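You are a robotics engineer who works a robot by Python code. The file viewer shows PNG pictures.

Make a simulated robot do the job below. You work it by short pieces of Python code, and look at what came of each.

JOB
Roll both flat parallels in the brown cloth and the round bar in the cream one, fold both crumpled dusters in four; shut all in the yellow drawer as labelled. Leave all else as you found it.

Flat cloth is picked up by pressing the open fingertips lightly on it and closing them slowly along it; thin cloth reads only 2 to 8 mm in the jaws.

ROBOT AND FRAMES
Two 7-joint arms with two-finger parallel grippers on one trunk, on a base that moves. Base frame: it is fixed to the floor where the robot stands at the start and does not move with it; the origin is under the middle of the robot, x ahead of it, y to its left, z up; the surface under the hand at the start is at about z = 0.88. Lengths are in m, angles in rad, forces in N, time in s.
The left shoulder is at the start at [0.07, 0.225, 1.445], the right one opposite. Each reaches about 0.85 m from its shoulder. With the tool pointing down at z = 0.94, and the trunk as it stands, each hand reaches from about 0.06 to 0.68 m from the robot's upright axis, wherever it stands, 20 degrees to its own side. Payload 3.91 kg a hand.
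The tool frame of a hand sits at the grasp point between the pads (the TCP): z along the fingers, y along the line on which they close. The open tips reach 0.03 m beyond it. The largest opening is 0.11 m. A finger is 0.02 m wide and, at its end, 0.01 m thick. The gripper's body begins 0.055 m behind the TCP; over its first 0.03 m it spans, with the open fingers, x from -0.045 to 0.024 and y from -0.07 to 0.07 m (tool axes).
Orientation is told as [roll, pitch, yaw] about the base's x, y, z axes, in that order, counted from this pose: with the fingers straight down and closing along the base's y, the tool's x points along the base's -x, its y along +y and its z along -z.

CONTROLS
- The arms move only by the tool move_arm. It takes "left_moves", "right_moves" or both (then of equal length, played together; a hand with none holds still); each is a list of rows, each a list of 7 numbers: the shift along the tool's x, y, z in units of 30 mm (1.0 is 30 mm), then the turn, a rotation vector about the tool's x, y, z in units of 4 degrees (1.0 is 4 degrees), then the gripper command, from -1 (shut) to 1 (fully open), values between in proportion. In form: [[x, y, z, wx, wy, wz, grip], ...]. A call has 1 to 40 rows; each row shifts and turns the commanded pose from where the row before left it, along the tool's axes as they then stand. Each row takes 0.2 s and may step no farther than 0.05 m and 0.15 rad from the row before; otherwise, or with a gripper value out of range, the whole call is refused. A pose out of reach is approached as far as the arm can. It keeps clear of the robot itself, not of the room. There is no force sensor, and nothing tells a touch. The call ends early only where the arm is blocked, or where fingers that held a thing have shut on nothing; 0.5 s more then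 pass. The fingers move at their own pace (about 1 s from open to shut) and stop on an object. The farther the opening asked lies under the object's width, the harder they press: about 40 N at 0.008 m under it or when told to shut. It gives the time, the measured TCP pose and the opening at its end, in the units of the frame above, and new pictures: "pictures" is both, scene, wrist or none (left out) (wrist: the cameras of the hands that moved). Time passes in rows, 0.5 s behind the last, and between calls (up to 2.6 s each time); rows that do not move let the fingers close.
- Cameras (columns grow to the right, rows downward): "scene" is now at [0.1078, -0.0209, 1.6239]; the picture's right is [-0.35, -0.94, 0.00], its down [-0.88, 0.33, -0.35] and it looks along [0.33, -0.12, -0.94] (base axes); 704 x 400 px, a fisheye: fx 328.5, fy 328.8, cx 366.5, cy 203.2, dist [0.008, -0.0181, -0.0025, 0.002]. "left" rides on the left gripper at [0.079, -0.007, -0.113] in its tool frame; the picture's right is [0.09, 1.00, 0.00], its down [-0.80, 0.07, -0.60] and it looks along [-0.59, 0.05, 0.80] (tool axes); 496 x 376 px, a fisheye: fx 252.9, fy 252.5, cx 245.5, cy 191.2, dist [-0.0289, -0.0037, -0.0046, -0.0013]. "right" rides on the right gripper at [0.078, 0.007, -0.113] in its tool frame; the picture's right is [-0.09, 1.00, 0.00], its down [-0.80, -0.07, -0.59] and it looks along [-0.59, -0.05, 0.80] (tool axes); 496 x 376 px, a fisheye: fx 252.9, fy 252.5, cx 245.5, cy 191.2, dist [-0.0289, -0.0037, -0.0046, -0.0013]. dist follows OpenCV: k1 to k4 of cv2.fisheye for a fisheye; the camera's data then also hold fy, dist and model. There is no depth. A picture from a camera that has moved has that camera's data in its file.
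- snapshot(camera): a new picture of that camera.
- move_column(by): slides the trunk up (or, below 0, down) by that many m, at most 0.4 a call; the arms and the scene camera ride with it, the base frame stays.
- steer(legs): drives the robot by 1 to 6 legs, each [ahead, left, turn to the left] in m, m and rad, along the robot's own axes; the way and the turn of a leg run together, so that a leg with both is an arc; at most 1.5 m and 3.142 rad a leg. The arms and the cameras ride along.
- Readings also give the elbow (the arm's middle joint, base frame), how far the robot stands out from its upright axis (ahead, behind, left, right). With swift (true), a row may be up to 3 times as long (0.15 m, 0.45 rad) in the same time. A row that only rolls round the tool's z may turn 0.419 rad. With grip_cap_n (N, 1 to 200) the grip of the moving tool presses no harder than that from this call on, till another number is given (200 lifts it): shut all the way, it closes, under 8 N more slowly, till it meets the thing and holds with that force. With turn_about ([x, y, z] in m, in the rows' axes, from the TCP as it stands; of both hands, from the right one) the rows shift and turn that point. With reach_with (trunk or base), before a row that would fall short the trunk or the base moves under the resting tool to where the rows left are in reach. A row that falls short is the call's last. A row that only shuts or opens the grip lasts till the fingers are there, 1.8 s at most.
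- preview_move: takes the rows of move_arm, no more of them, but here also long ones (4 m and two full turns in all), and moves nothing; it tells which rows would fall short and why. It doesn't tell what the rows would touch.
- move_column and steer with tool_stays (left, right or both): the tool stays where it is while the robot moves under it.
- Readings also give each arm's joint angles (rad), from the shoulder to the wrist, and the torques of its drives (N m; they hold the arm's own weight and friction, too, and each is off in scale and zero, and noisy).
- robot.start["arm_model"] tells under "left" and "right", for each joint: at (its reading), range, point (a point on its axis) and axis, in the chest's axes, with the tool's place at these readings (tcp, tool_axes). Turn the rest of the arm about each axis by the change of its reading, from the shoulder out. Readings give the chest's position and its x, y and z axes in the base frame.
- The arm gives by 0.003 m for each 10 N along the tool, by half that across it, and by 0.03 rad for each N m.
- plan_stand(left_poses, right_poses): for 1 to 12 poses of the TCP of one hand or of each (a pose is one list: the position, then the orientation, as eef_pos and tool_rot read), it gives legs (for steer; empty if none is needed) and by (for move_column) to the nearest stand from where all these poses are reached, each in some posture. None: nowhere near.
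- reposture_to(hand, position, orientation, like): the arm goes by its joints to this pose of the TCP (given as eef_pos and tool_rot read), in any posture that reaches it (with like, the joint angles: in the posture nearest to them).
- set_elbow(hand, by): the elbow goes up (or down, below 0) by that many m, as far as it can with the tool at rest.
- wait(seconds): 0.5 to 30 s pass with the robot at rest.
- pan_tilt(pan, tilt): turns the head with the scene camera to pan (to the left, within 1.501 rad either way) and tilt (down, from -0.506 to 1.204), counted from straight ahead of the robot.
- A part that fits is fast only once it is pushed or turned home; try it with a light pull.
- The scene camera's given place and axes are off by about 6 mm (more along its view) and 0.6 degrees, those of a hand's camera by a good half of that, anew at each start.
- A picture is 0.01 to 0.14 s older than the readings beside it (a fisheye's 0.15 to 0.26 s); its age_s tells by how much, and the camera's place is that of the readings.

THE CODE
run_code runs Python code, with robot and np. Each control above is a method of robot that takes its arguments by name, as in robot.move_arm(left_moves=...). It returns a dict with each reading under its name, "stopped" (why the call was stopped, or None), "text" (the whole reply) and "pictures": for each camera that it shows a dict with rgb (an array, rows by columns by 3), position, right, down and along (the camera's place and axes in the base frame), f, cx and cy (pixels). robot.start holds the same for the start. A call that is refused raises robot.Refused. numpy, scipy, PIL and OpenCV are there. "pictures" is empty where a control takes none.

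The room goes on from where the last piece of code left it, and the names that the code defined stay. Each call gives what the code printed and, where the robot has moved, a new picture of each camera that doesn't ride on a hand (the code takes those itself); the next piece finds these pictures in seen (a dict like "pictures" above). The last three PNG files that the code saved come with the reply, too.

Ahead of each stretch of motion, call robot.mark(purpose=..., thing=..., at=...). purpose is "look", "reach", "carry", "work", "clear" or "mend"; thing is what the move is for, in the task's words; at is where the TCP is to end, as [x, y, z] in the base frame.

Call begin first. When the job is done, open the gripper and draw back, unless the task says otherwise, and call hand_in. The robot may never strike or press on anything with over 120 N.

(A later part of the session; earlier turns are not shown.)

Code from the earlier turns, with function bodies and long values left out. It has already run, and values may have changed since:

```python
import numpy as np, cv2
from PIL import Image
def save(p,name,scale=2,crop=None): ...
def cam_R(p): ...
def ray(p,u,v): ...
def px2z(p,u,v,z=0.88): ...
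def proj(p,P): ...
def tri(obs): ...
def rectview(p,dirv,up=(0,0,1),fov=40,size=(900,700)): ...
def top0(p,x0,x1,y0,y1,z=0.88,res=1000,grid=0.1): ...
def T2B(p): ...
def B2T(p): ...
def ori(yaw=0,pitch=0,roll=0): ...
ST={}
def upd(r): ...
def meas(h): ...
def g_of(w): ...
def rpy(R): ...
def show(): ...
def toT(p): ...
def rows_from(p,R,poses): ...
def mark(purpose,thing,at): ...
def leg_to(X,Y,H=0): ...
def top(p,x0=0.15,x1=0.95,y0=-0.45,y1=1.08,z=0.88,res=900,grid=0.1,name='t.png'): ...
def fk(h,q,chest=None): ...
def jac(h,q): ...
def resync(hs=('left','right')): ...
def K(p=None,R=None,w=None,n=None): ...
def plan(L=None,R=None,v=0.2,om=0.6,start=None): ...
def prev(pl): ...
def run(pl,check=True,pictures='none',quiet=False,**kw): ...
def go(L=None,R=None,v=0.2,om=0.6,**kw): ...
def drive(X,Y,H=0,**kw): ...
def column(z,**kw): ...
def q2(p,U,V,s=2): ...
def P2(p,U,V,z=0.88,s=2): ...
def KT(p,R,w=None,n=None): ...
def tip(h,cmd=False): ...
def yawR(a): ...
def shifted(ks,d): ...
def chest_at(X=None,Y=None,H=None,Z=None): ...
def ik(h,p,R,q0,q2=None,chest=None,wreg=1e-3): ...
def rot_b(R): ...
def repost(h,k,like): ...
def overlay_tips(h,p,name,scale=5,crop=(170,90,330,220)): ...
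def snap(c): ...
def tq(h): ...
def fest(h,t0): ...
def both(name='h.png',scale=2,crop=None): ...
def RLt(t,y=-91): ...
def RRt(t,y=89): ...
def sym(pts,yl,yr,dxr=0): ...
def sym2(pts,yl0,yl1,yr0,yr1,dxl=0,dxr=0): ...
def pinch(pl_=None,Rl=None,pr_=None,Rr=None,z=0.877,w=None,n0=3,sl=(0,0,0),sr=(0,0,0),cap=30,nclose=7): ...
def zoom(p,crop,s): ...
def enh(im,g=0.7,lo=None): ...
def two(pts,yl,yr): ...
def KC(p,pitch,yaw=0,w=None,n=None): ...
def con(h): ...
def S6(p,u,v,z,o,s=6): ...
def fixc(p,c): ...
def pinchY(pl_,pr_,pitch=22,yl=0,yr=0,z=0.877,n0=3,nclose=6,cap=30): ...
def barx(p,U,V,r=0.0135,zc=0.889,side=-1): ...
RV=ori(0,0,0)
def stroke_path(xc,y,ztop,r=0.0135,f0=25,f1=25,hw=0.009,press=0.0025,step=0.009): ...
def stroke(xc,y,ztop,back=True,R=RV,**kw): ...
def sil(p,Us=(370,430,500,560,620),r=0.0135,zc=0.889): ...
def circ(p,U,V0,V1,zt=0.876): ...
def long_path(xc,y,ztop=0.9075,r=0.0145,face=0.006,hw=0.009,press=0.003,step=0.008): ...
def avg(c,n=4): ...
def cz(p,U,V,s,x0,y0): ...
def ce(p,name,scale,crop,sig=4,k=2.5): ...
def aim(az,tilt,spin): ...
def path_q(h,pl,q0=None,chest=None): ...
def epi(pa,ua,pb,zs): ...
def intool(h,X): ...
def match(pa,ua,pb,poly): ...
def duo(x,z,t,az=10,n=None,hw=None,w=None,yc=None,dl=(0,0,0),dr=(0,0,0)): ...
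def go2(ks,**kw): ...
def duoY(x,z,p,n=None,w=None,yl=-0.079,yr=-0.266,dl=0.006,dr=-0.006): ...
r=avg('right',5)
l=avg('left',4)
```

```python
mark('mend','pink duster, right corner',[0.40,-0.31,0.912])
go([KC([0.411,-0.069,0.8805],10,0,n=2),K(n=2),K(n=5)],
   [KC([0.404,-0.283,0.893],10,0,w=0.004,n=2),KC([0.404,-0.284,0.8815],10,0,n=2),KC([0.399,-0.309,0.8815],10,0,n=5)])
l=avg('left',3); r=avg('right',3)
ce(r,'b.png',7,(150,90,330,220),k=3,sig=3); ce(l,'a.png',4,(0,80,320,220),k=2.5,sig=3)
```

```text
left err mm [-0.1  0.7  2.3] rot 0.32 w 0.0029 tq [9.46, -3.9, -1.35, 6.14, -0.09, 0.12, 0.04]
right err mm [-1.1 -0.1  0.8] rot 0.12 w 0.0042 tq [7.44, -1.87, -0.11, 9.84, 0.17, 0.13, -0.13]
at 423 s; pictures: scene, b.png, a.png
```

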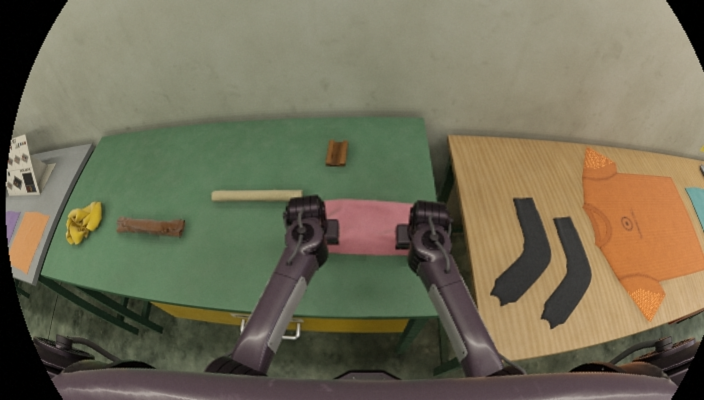

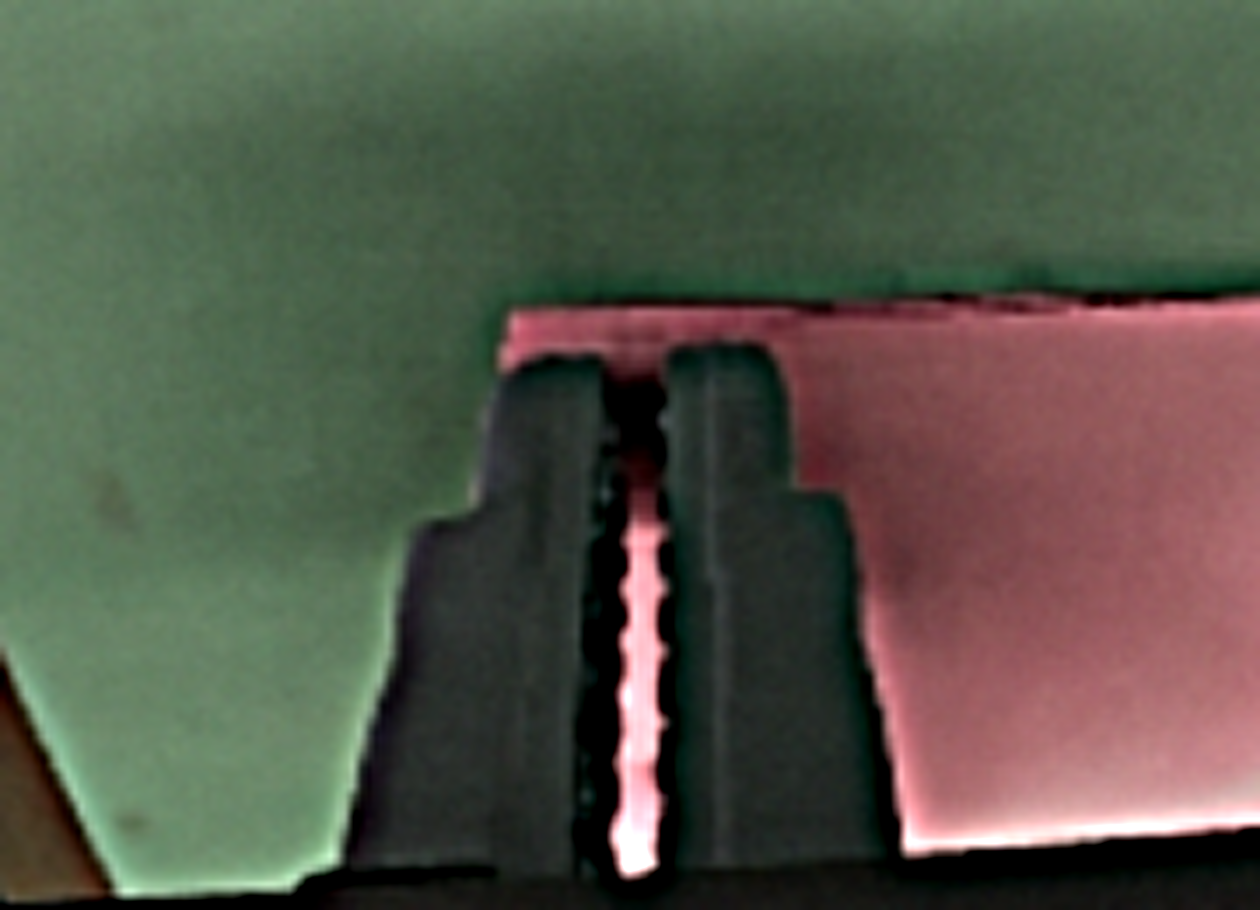

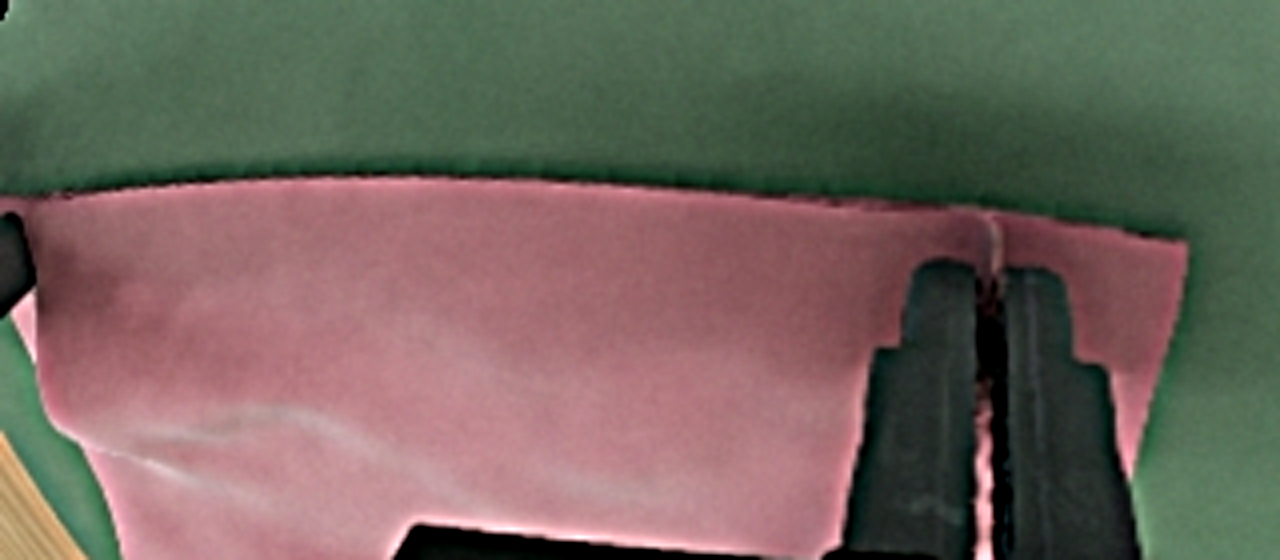

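```python
mark('mend','pink duster, left corner',[0.41,-0.02,0.913])
go([KC([0.411,-0.0665,0.8825],10,0,n=1),KC([0.411,-0.056,0.8825],10,0,w=0.026,n=3),K(n=1),KC([0.410,-0.018,0.8825],10,0,n=6),KC([0.405,-0.02,0.93],15,0,n=3)],
   [KC([0.399,-0.309,0.8795],10,0,n=1),K(n=3),K(n=1),K(n=6),KC([0.399,-0.309,0.93],15,0,n=3)],grip_cap_n=30)
l=avg('left',3); r=avg('right',3)
ce(l,'a.png',6,(130,70,320,220),k=3,sig=3); ce(r,'b.png',6,(170,70,360,220),k=3,sig=3)
```

```text
left err mm [0.3 0.7 0.5] rot 0.14 w 0.0257 tq [9.67, -3.0, -0.94, 8.02, -0.16, 0.36, 0.0]
right err mm [-0.5 -0.4  0.7] rot 0.2 w 0.0039 tq [7.79, -2.49, -0.3, 10.18, 0.09, 0.18, -0.11]
at 427 s; pictures: scene, a.png, b.png
```

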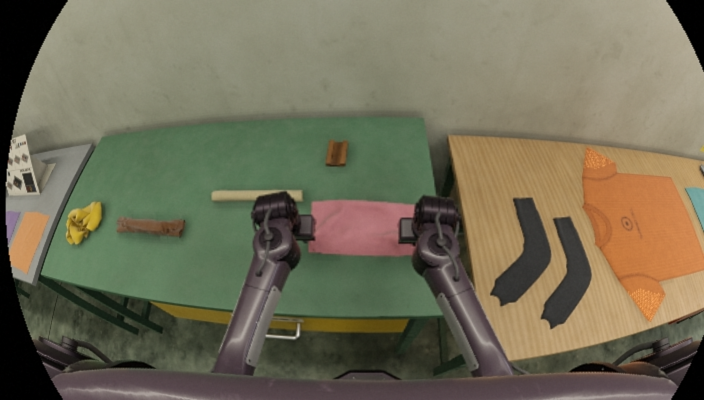

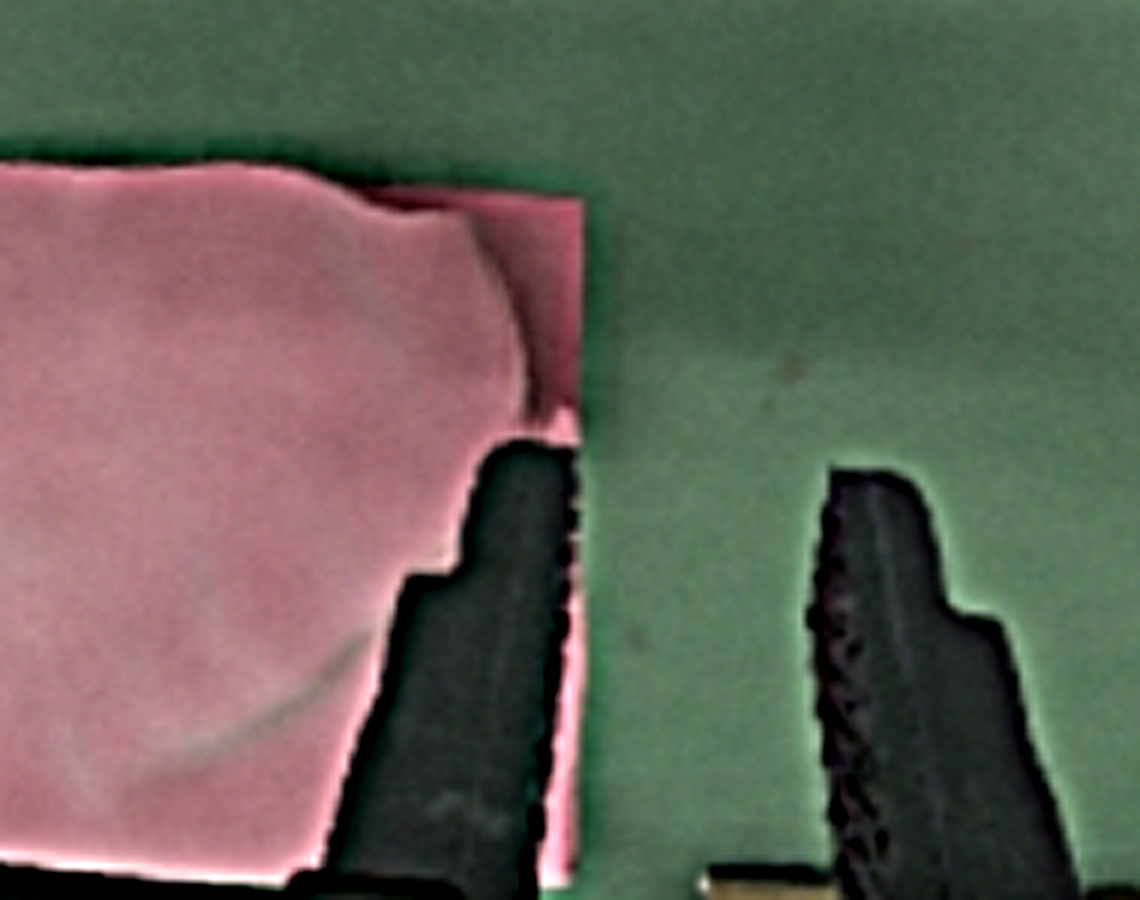

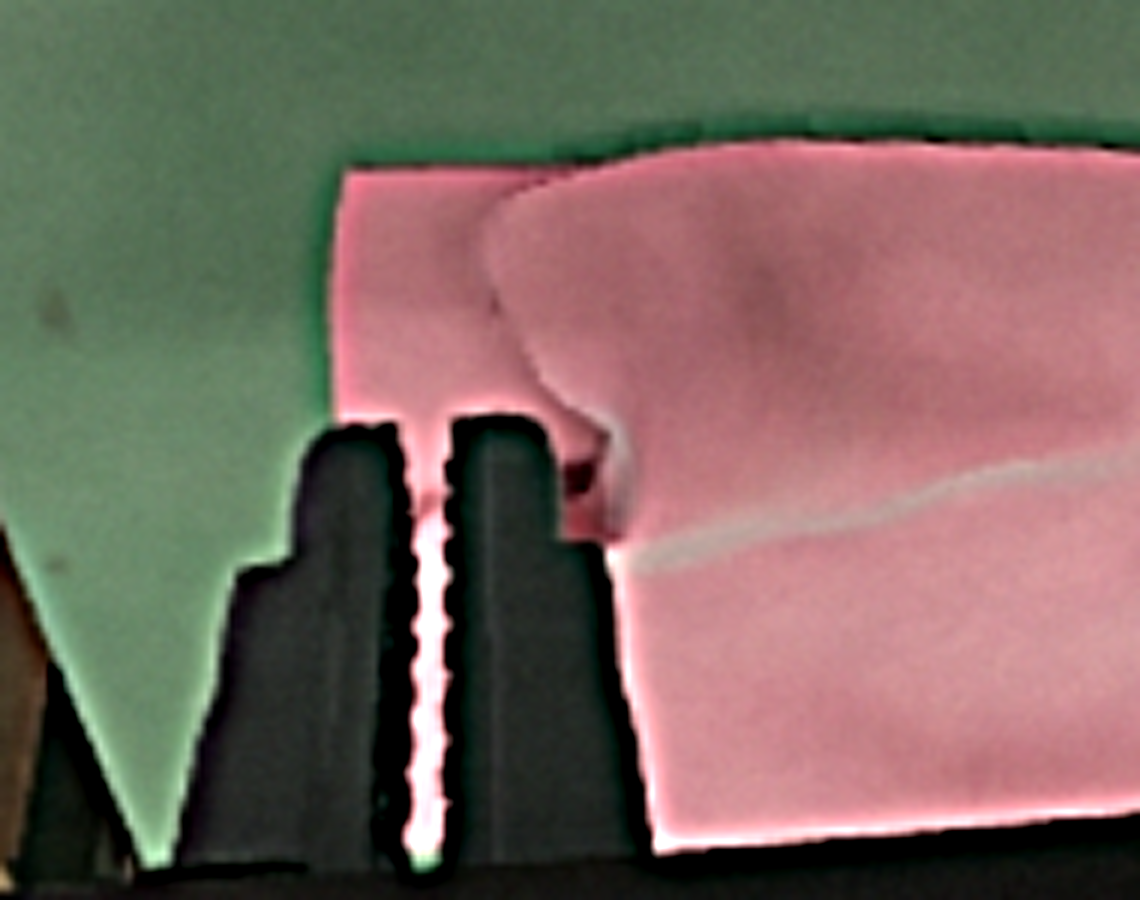

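```python
def topc(p,x0,x1,y0,y1,z,res,name,k=2.5):
    q=dict(p); im=p['rgb'].astype(np.float32); bl=cv2.GaussianBlur(im,(0,0),3); q['rgb']=np.clip(bl+(im-bl)*k,0,255).astype(np.uint8)
    return top(q,x0,x1,y0,y1,z=z,res=res,grid=0.05,name=name)
a=topc(l,0.36,0.60,-0.19,0.0,0.880,3500,None); b=topc(r,0.36,0.60,-0.36,-0.17,0.880,3500,None)
Image.fromarray(np.hstack([a,b])).save('t.png')
s=avg('scene',3); topc(s,0.33,0.60,-0.37,0.02,0.880,3000,'c.png'); show()
```

```text
left [ 0.4063 -0.0193  0.9618] rpy [  0.1 -15.    0.1] w 0.0257 q [0.007, -0.026, -0.22, 1.623, 0.403, -1.361, -0.192] elb [0.   0.03 1.14]
right [ 0.3994 -0.3094  0.962 ] rpy [  0.2 -14.9  -0.1] w 0.0039 q [0.016, -0.012, -0.346, 1.616, 0.463, -1.365, -0.115] elb [ 0.   -0.4   1.14]
t 426.6 robot [-0.089 -0.186] 0.005 chest z 1.444 stopped None
at 427 s; pictures: t.png, c.png
```

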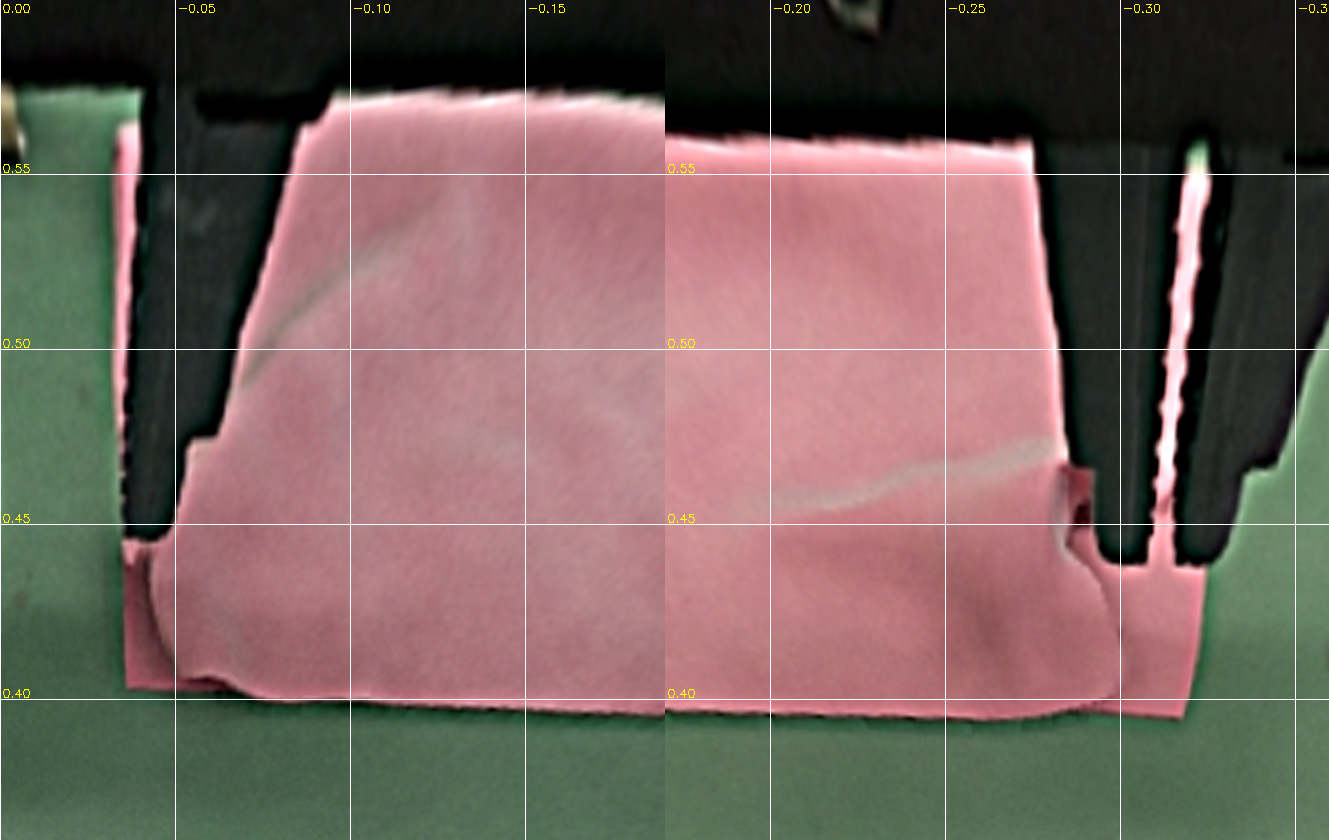

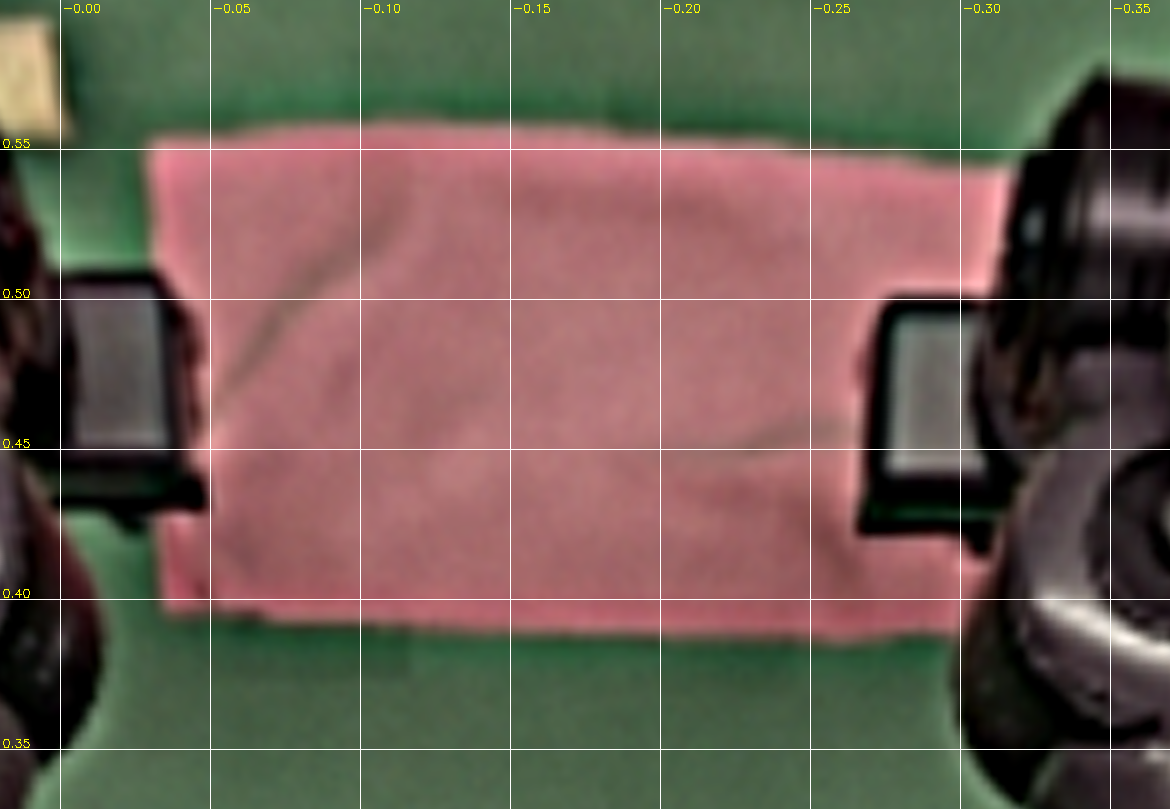

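```python
mark('reach','pink duster, left end',[0.478,-0.046,0.95])
drive(0.0,0.0)
go([KT([0.42,0.26,1.0],ori(0,-25),0.04)],[KT([0.478,-0.046,0.925],RV,0.03)]); resync(); show()
r=avg('right',4); l=avg('left',2); s=avg('scene',2)
ce(r,'b.png',5,(120,40,370,225),k=3,sig=3); save(l,'a.png',2)
```

```text
stopped None
left err mm [-0.4 -0.7  0.3] rot 0.26 w 0.0398 tq [4.21, -1.14, -1.78, 8.19, -0.1, 0.43, 0.05]
right err mm [0.6 0.1 0.3] rot 0.28 w 0.0302 tq [9.17, -6.02, 0.37, 9.84, -0.01, 0.08, -0.14]
left [0.4069 0.2593 1.0275] rpy [ -0.1 -24.9  -0.2] w 0.0398 q [-0.384, -0.182, 0.199, 2.145, -0.105, -1.309, -0.169] elb [-0.02  0.17  1.16]
right [ 0.4786 -0.0459  0.9553] rpy [-0.1 -0.1 -0.2] w 0.0302 q [0.222, -0.105, -0.499, 1.351, 0.511, -1.593, 0.003] elb [ 0.15 -0.18  1.16]
t 431.6 robot [-0.001 -0.002] -0.001 chest z 1.444 stopped None
at 432 s; pictures: scene, b.png, a.png
```

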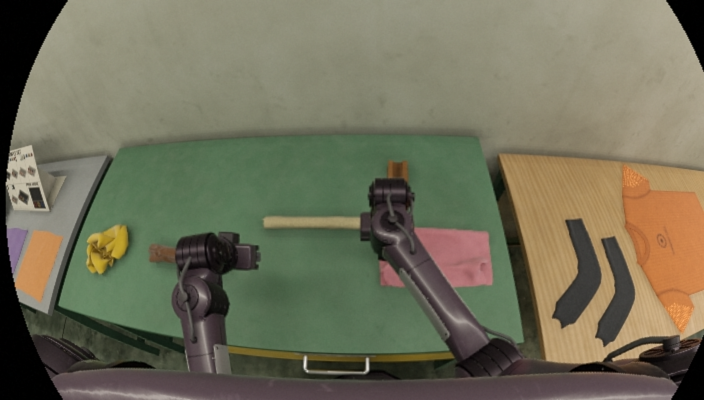

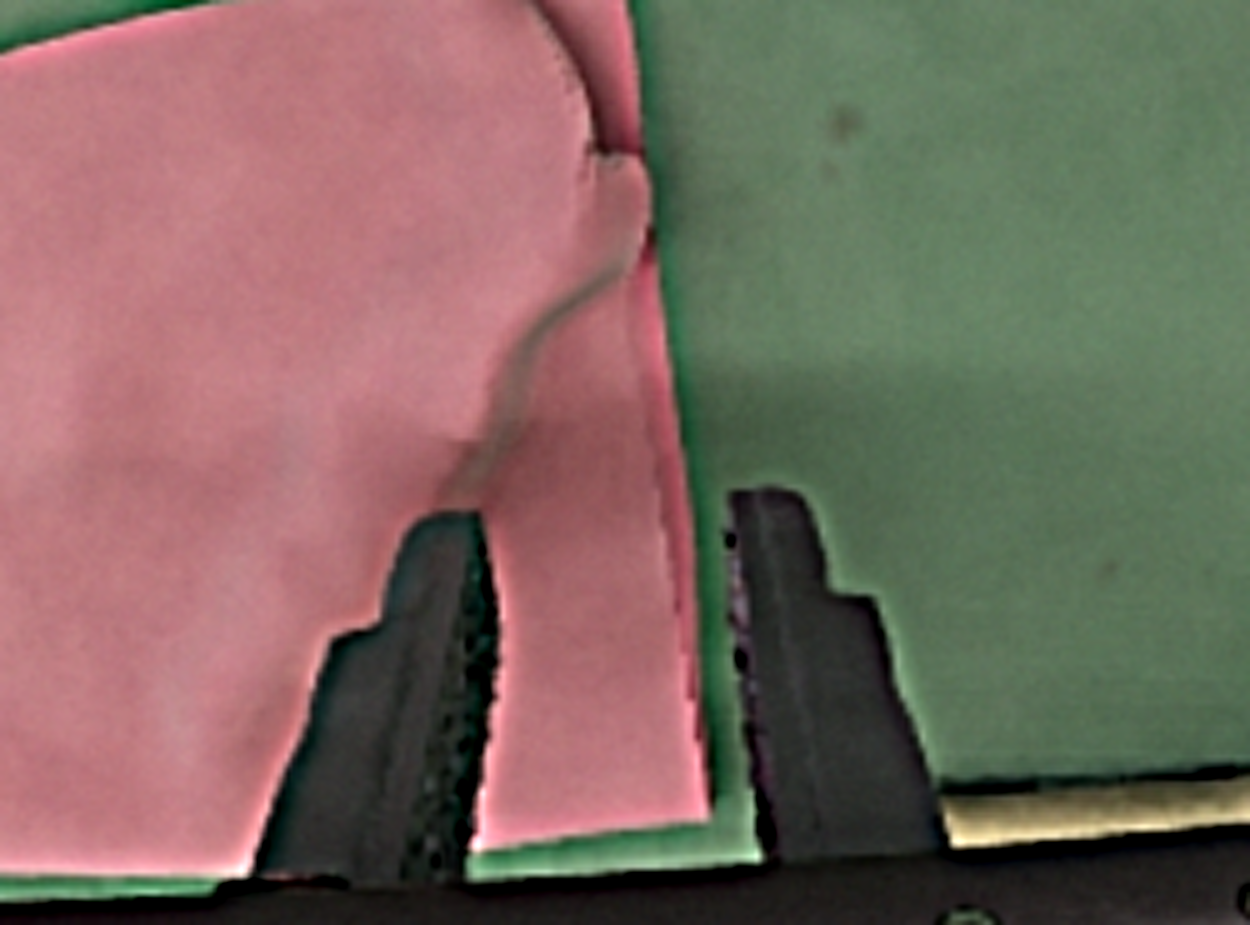

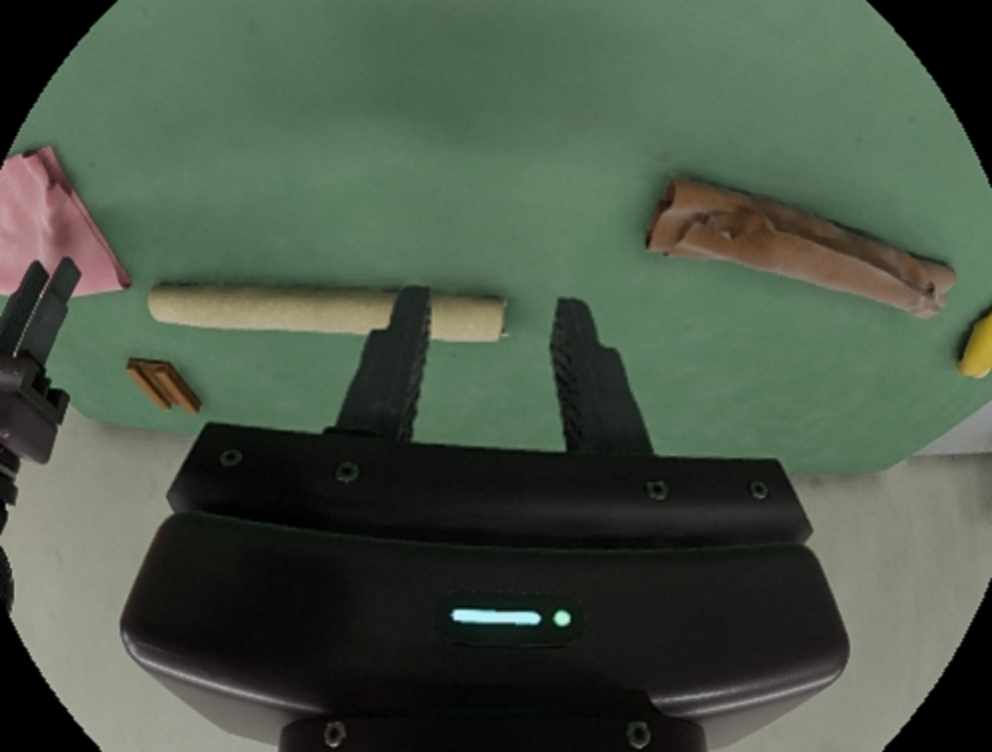

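```python
for uv in[(632,320),(655,440),(668,550),(668,320),(685,440),(697,550),(710,820)]: print(np.round(px2z(*cz(r,*uv,5,120,40),0.8785),4))
Rt=ori(0,0,-2.0); print('outer tip lower by',-(Rt[:,1]*0.04)[2])
```

```text
[ 0.4592 -0.0402  0.8785]
[ 0.48   -0.0383  0.8785]
[ 0.5004 -0.0377  0.8785]
[ 0.4597 -0.0347  0.8785]
[ 0.4804 -0.0335  0.8785]
[ 0.5008 -0.0328  0.8785]
[ 0.5604 -0.0335  0.8785]
outer tip lower by 0.0013959798681000388
at 432 s; pictures: none, as the robot has not moved
```

```python
mark('reach','pink duster, left end',[0.482,-0.066,0.908])
x=0.482
r_=go(None,[KT([x,-0.0535,0.892],Rt,n=2),KT([x,-0.0535,0.878],Rt,n=2),K(n=1),KT([x,-0.0535,0.878],Rt,0.026,n=1),KT([x,-0.065,0.878],Rt,0.0,n=7),KT([x,-0.067,0.878],Rt,n=1),K(n=1)],grip_cap_n=30)
show()
r=avg('right',3); l=avg('left',3)
ce(r,'b.png',5,(120,40,370,225),k=3,sig=3); ce(l,'a.png',8,(0,60,110,180),k=2.5,sig=3)
```

```text
right err mm [1.4 2.9 3.9] rot 0.82 w 0.0016 tq [6.72, -0.85, 0.77, 5.62, 0.34, -0.03, -0.09]
left [0.4067 0.2598 1.0275] rpy [ -0.1 -24.9  -0.2] w 0.0398 q [-0.382, -0.18, 0.199, 2.143, -0.105, -1.309, -0.169] elb [-0.02  0.17  1.16]
right [ 0.4834 -0.0631  0.9119] rpy [-1.3 -0.3  0.3] w 0.0016 q [0.22, -0.129, -0.421, 1.216, 0.456, -1.461, -0.021] elb [ 0.15 -0.18  1.16]
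t 435.4 robot [-0.001 -0.002] -0.001 chest z 1.444 stopped None
at 437 s; pictures: scene, b.png, a.png
```

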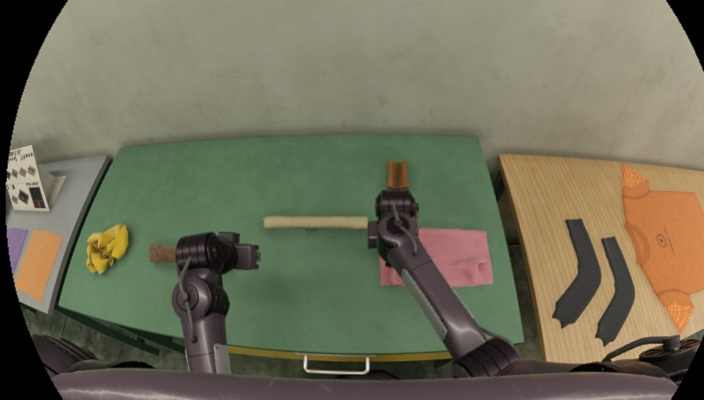

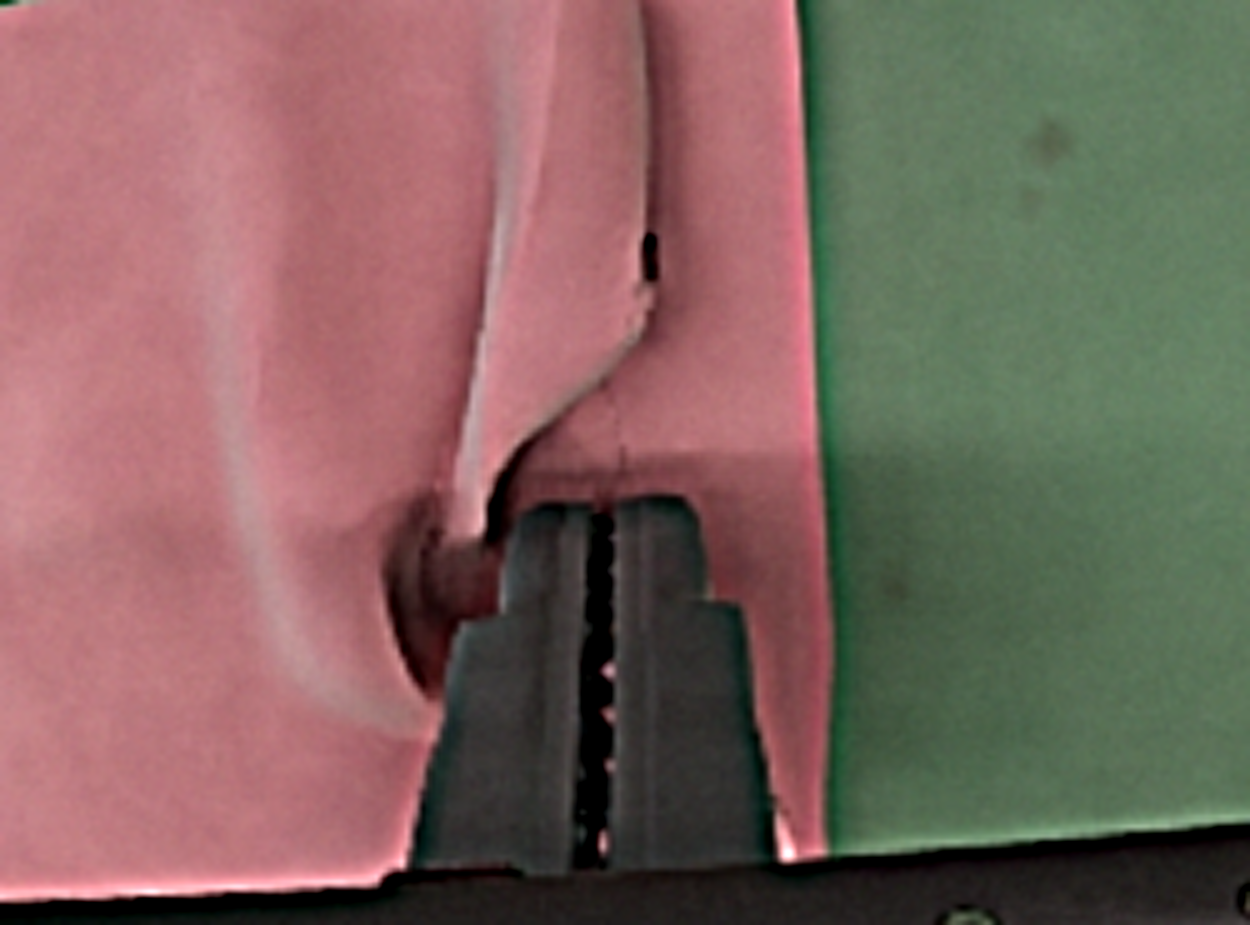

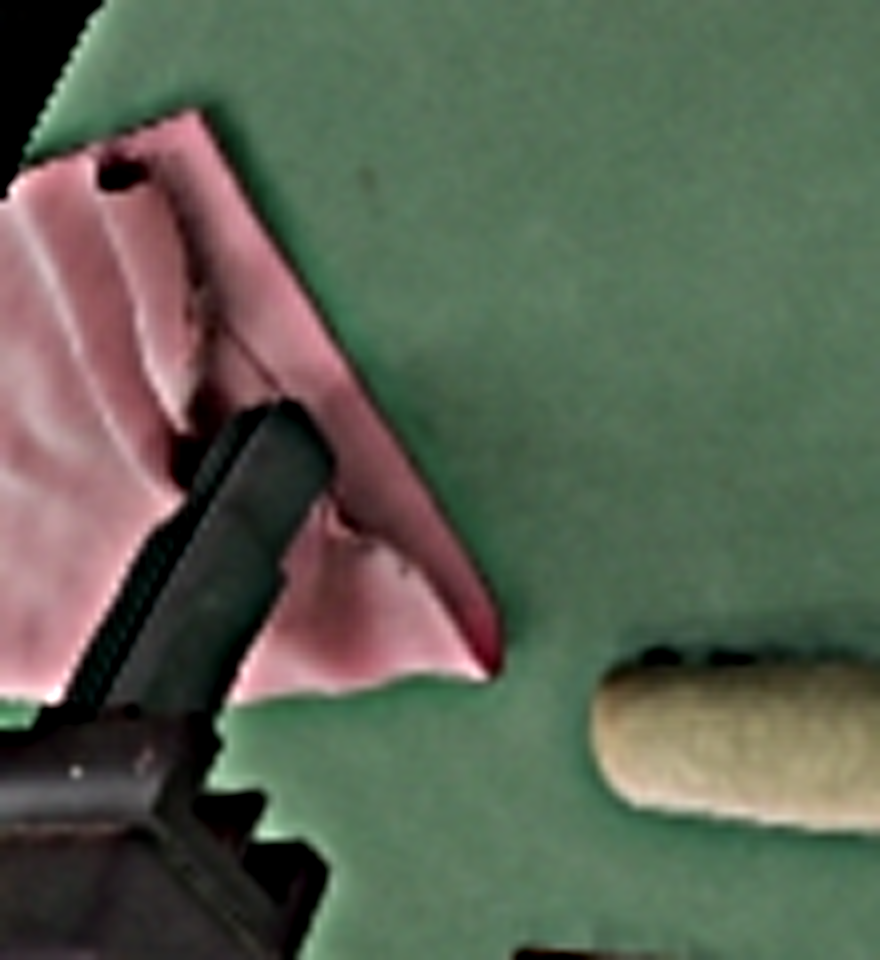

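```python
mark('mend','pink duster, folded corner',[0.553,-0.052,0.95])
go(None,[KT([0.482,-0.063,0.883],Rt,0.012,n=2),KT([0.49,-0.06,0.905],RV,0.024,n=2),KT([0.548,-0.056,0.925],RRt(0,90),0.028)],om=0.72); resync(['right']); show()
r=avg('right',4); l=avg('left',3)
ce(r,'b.png',4,(100,0,400,225),k=2.5,sig=3); ce(l,'a.png',8,(0,60,110,180),k=2.5,sig=3)
```

```text
right err mm [ 0.6 -0.7 -0.9] rot 0.44 w 0.0273 tq [11.54, -5.16, 0.44, 10.74, 0.2, 0.02, -0.04]
left [0.4069 0.2592 1.0275] rpy [ -0.1 -24.9  -0.2] w 0.0398 q [-0.386, -0.182, 0.201, 2.147, -0.106, -1.309, -0.169] elb [-0.02  0.17  1.16]
right [ 0.5486 -0.0567  0.9541] rpy [ 0.2  0.1 90.4] w 0.0273 q [0.449, -0.115, -0.279, 1.056, -0.353, -1.515, -0.925] elb [ 0.21 -0.19  1.18]
t 442.6 robot [-0.001 -0.002] -0.001 chest z 1.444 stopped None
at 443 s; pictures: scene, b.png, a.png
```

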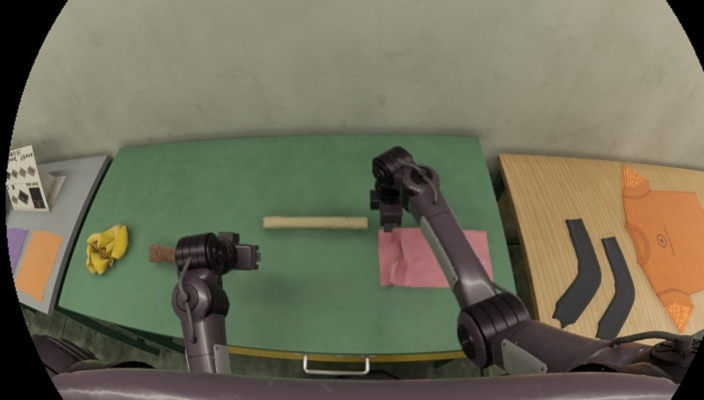

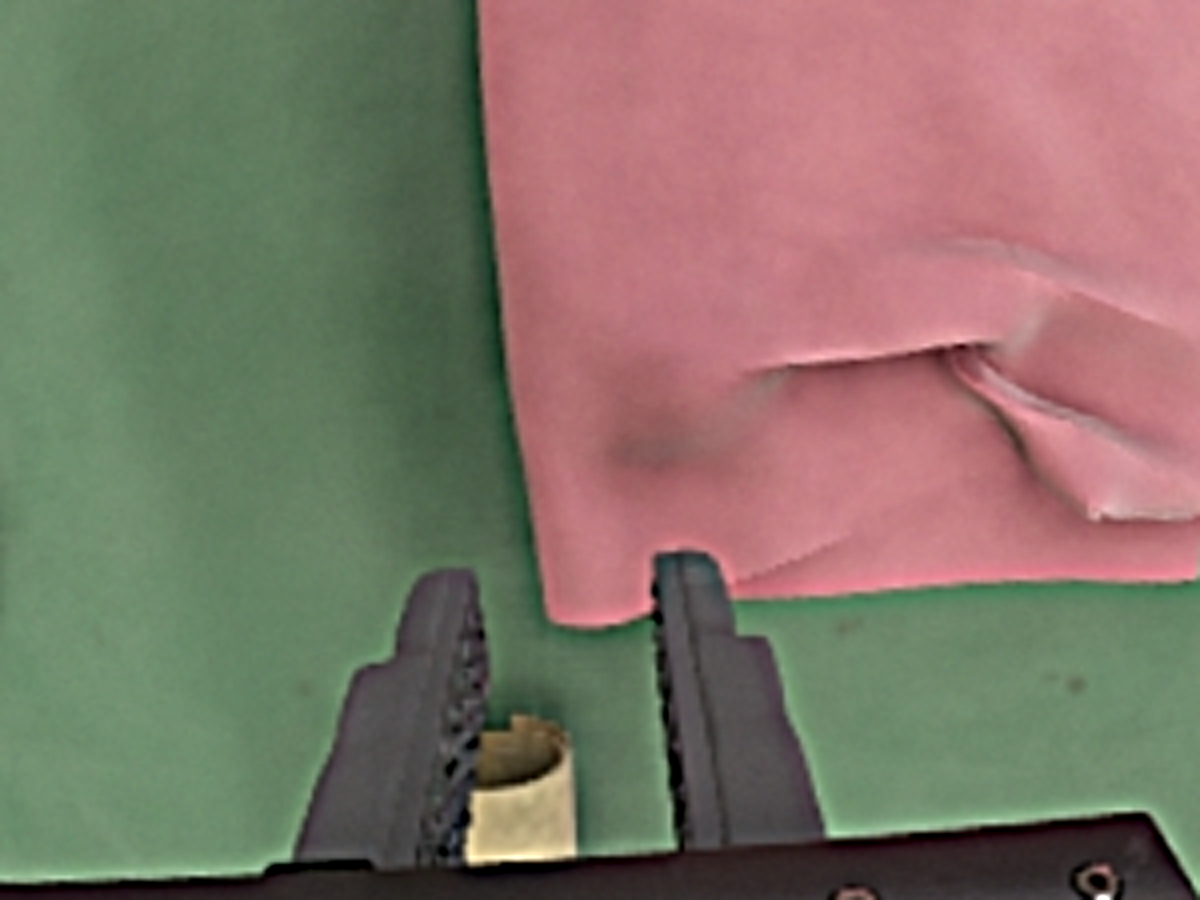

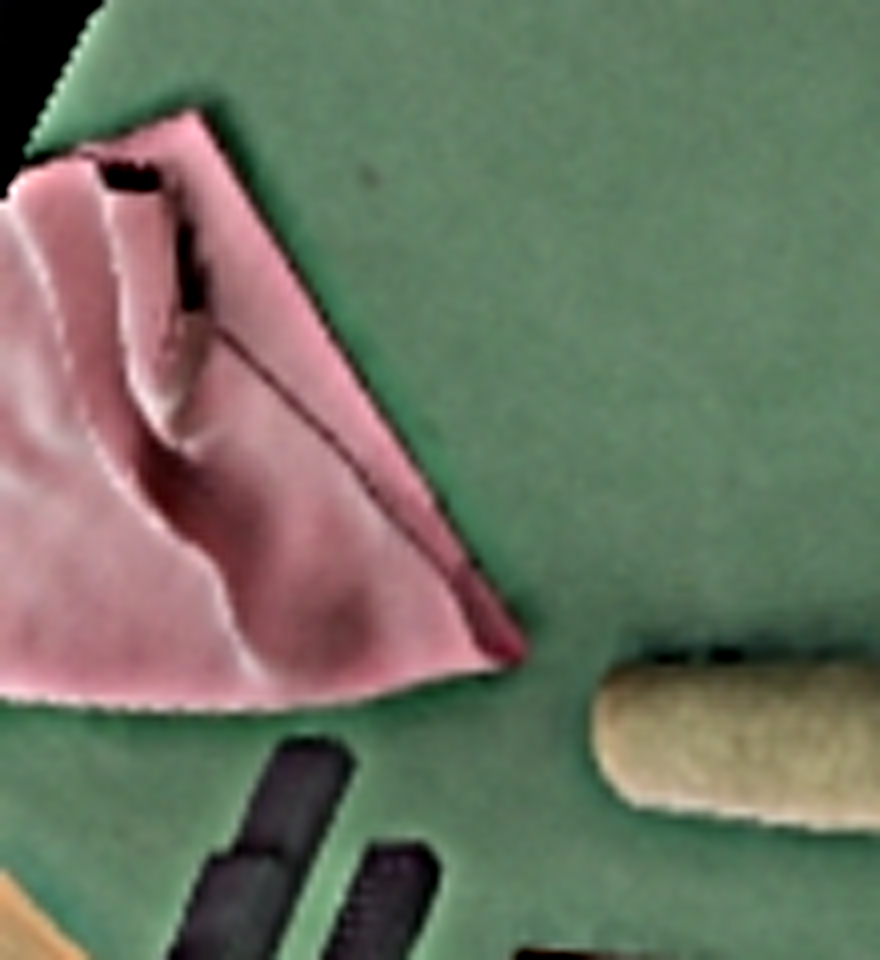

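```python
print(tri([cz(r,550,620,4,100,0),cz(l,518,662,8,0,60)]))
for uv in[(550,620),(535,540),(520,440),(600,628)]: print([np.round(px2z(*cz(r,*uv,4,100,0),z),4) for z in(0.88,0.886)])
```

```text
(array([ 0.55445584, -0.03123569,  0.87911214]), [array([ 0.2, -0.2]), array([0.1, 0.1])])
[array([ 0.5546, -0.0316,  0.88  ]), array([ 0.5542, -0.0349,  0.886 ])]
[array([ 0.5559, -0.0503,  0.88  ]), array([ 0.5555, -0.053 ,  0.886 ])]
[array([ 0.5567, -0.072 ,  0.88  ]), array([ 0.5562, -0.0741,  0.886 ])]
[array([ 0.5442, -0.0287,  0.88  ]), array([ 0.5442, -0.0321,  0.886 ])]
at 443 s; pictures: none, as the robot has not moved
```

```python
mark('reach','pink duster, folded corner',[0.546,-0.044,0.909])
pinch(None,None,[0.546,-0.044],RRt(0,90),z=0.8785,w=0.026,n0=2,nclose=5)
if ST['right_width']>0.0008:
    mark('work','hang the halved pink duster by its folded corner',[0.48,-0.07,1.17])
    go([K([0.39,0.2,1.03],aim(-10,35,0)),KT([0.36,0.03,1.02],aim(-28,72,0),0.05)],
       [KT([0.54,-0.047,0.93],aim(8,8,82),n=3),KT([0.50,-0.055,1.155],aim(45,62,65))],v=0.16)
show(); l,r=both('d12.png'); s=avg('scene',2); save(s,'s.png',4,(280,120,540,340))
```

```text
right err mm [0.5 1.  3.6] rot 0.32 w 0.0018 tq [9.62, -2.58, 0.29, 7.5, 0.22, 0.51, -0.1]
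left err mm [ 0.1 -1.1 -0.7] rot 0.5 w 0.0499 tq [-1.27, -2.49, -3.18, 7.6, -0.61, 0.82, 0.08]
right err mm [-2.6 -0.4  0.1] rot 0.13 w 0.0018 tq [6.05, -1.21, -0.96, 10.05, 0.63, 0.78, -0.11]
left [0.3349 0.0423 1.0286] rpy [  0.9 -71.9 -28.5] w 0.0499 q [-0.859, -0.077, -0.178, 2.028, -0.33, -0.017, -0.321] elb [-0.14  0.2   1.23]
right [ 0.4787 -0.0742  1.1692] rpy [-59.7 -22.  122.7] w 0.0018 q [-0.096, -0.072, 0.157, 2.103, -1.21, -0.74, -0.707] elb [ 0.06 -0.21  1.14]
t 449.0 robot [-0.001 -0.002] -0.001 chest z 1.4442 stopped None
at 450 s; pictures: scene, d12.png, s.png
```

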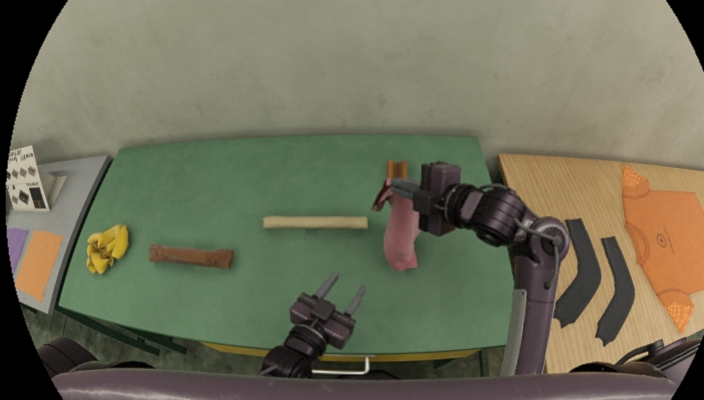

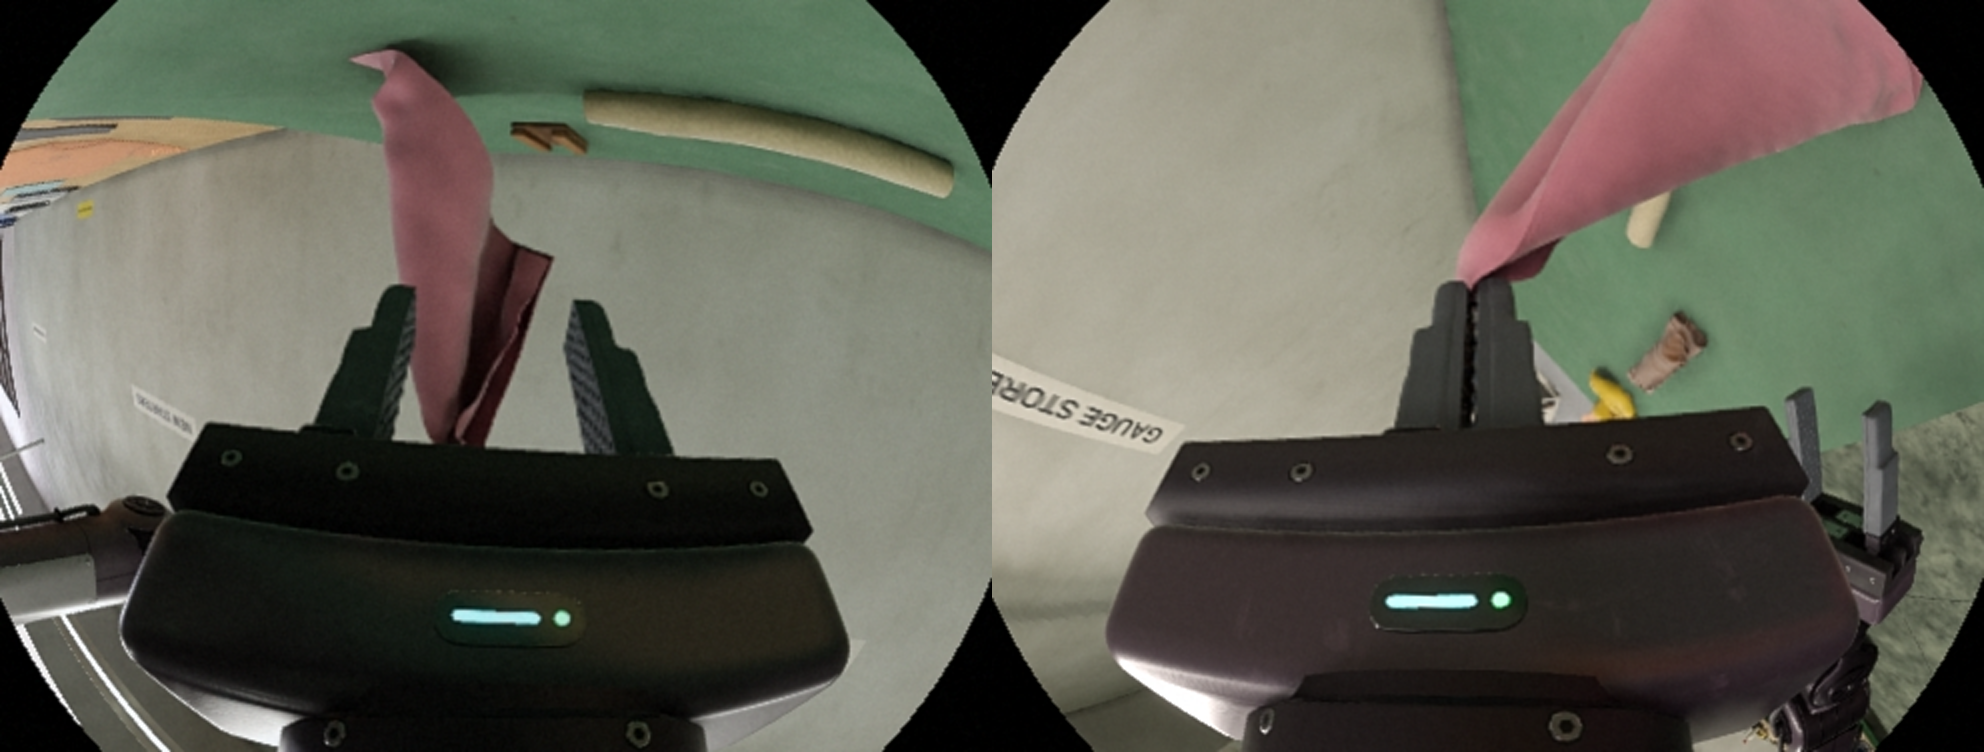

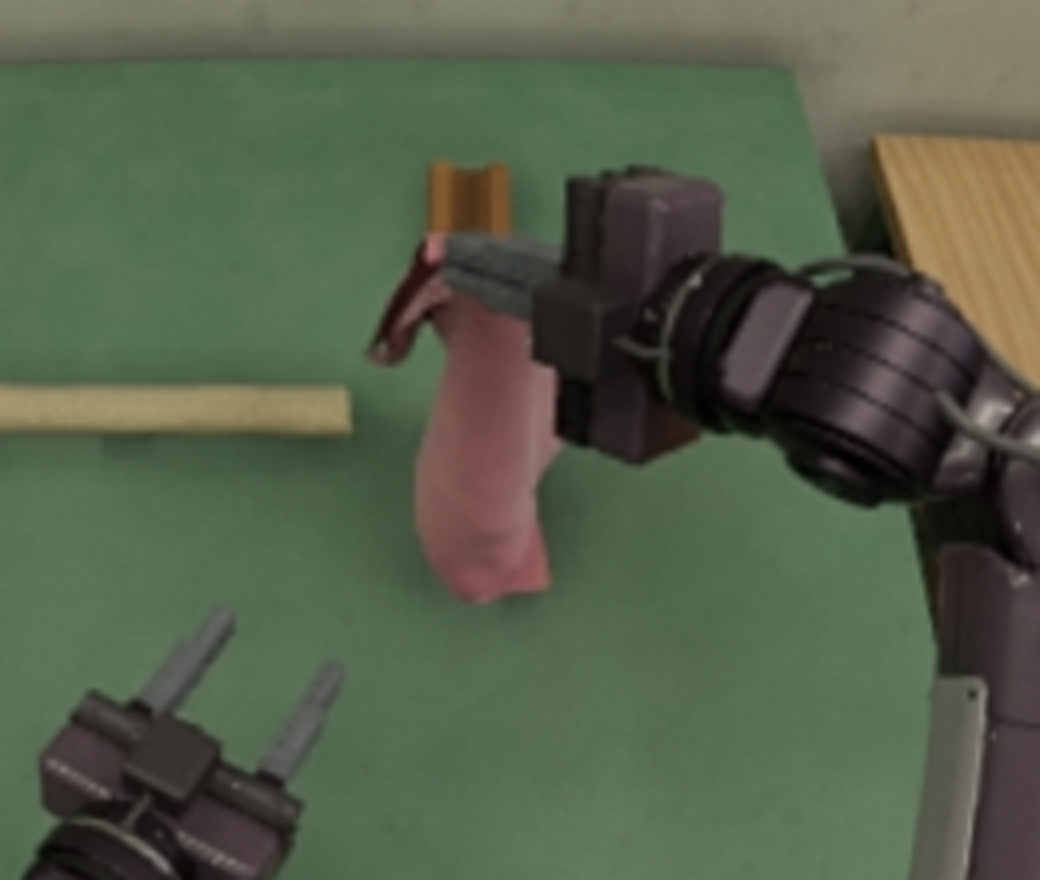

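```python
for i in range(3): snap('left')
l=avg('left',4); s=avg('scene',4)
ce(l,'a.png',9,(205,95,300,230),k=2,sig=3); ce(s,'c.png',16,(360,170,410,225),k=2,sig=3)
print(tri([q2(l,552,258),cz(s,368,357,4,280,120)]),tip('right'))
```

```text
(array([ 0.53438862, -0.01323884,  1.00575882]), [array([-0.5, -0.2]), array([-0.3, -0.1])]) [ 0.49745493 -0.05541835  1.15516738]
at 450 s; pictures: a.png, c.png
```

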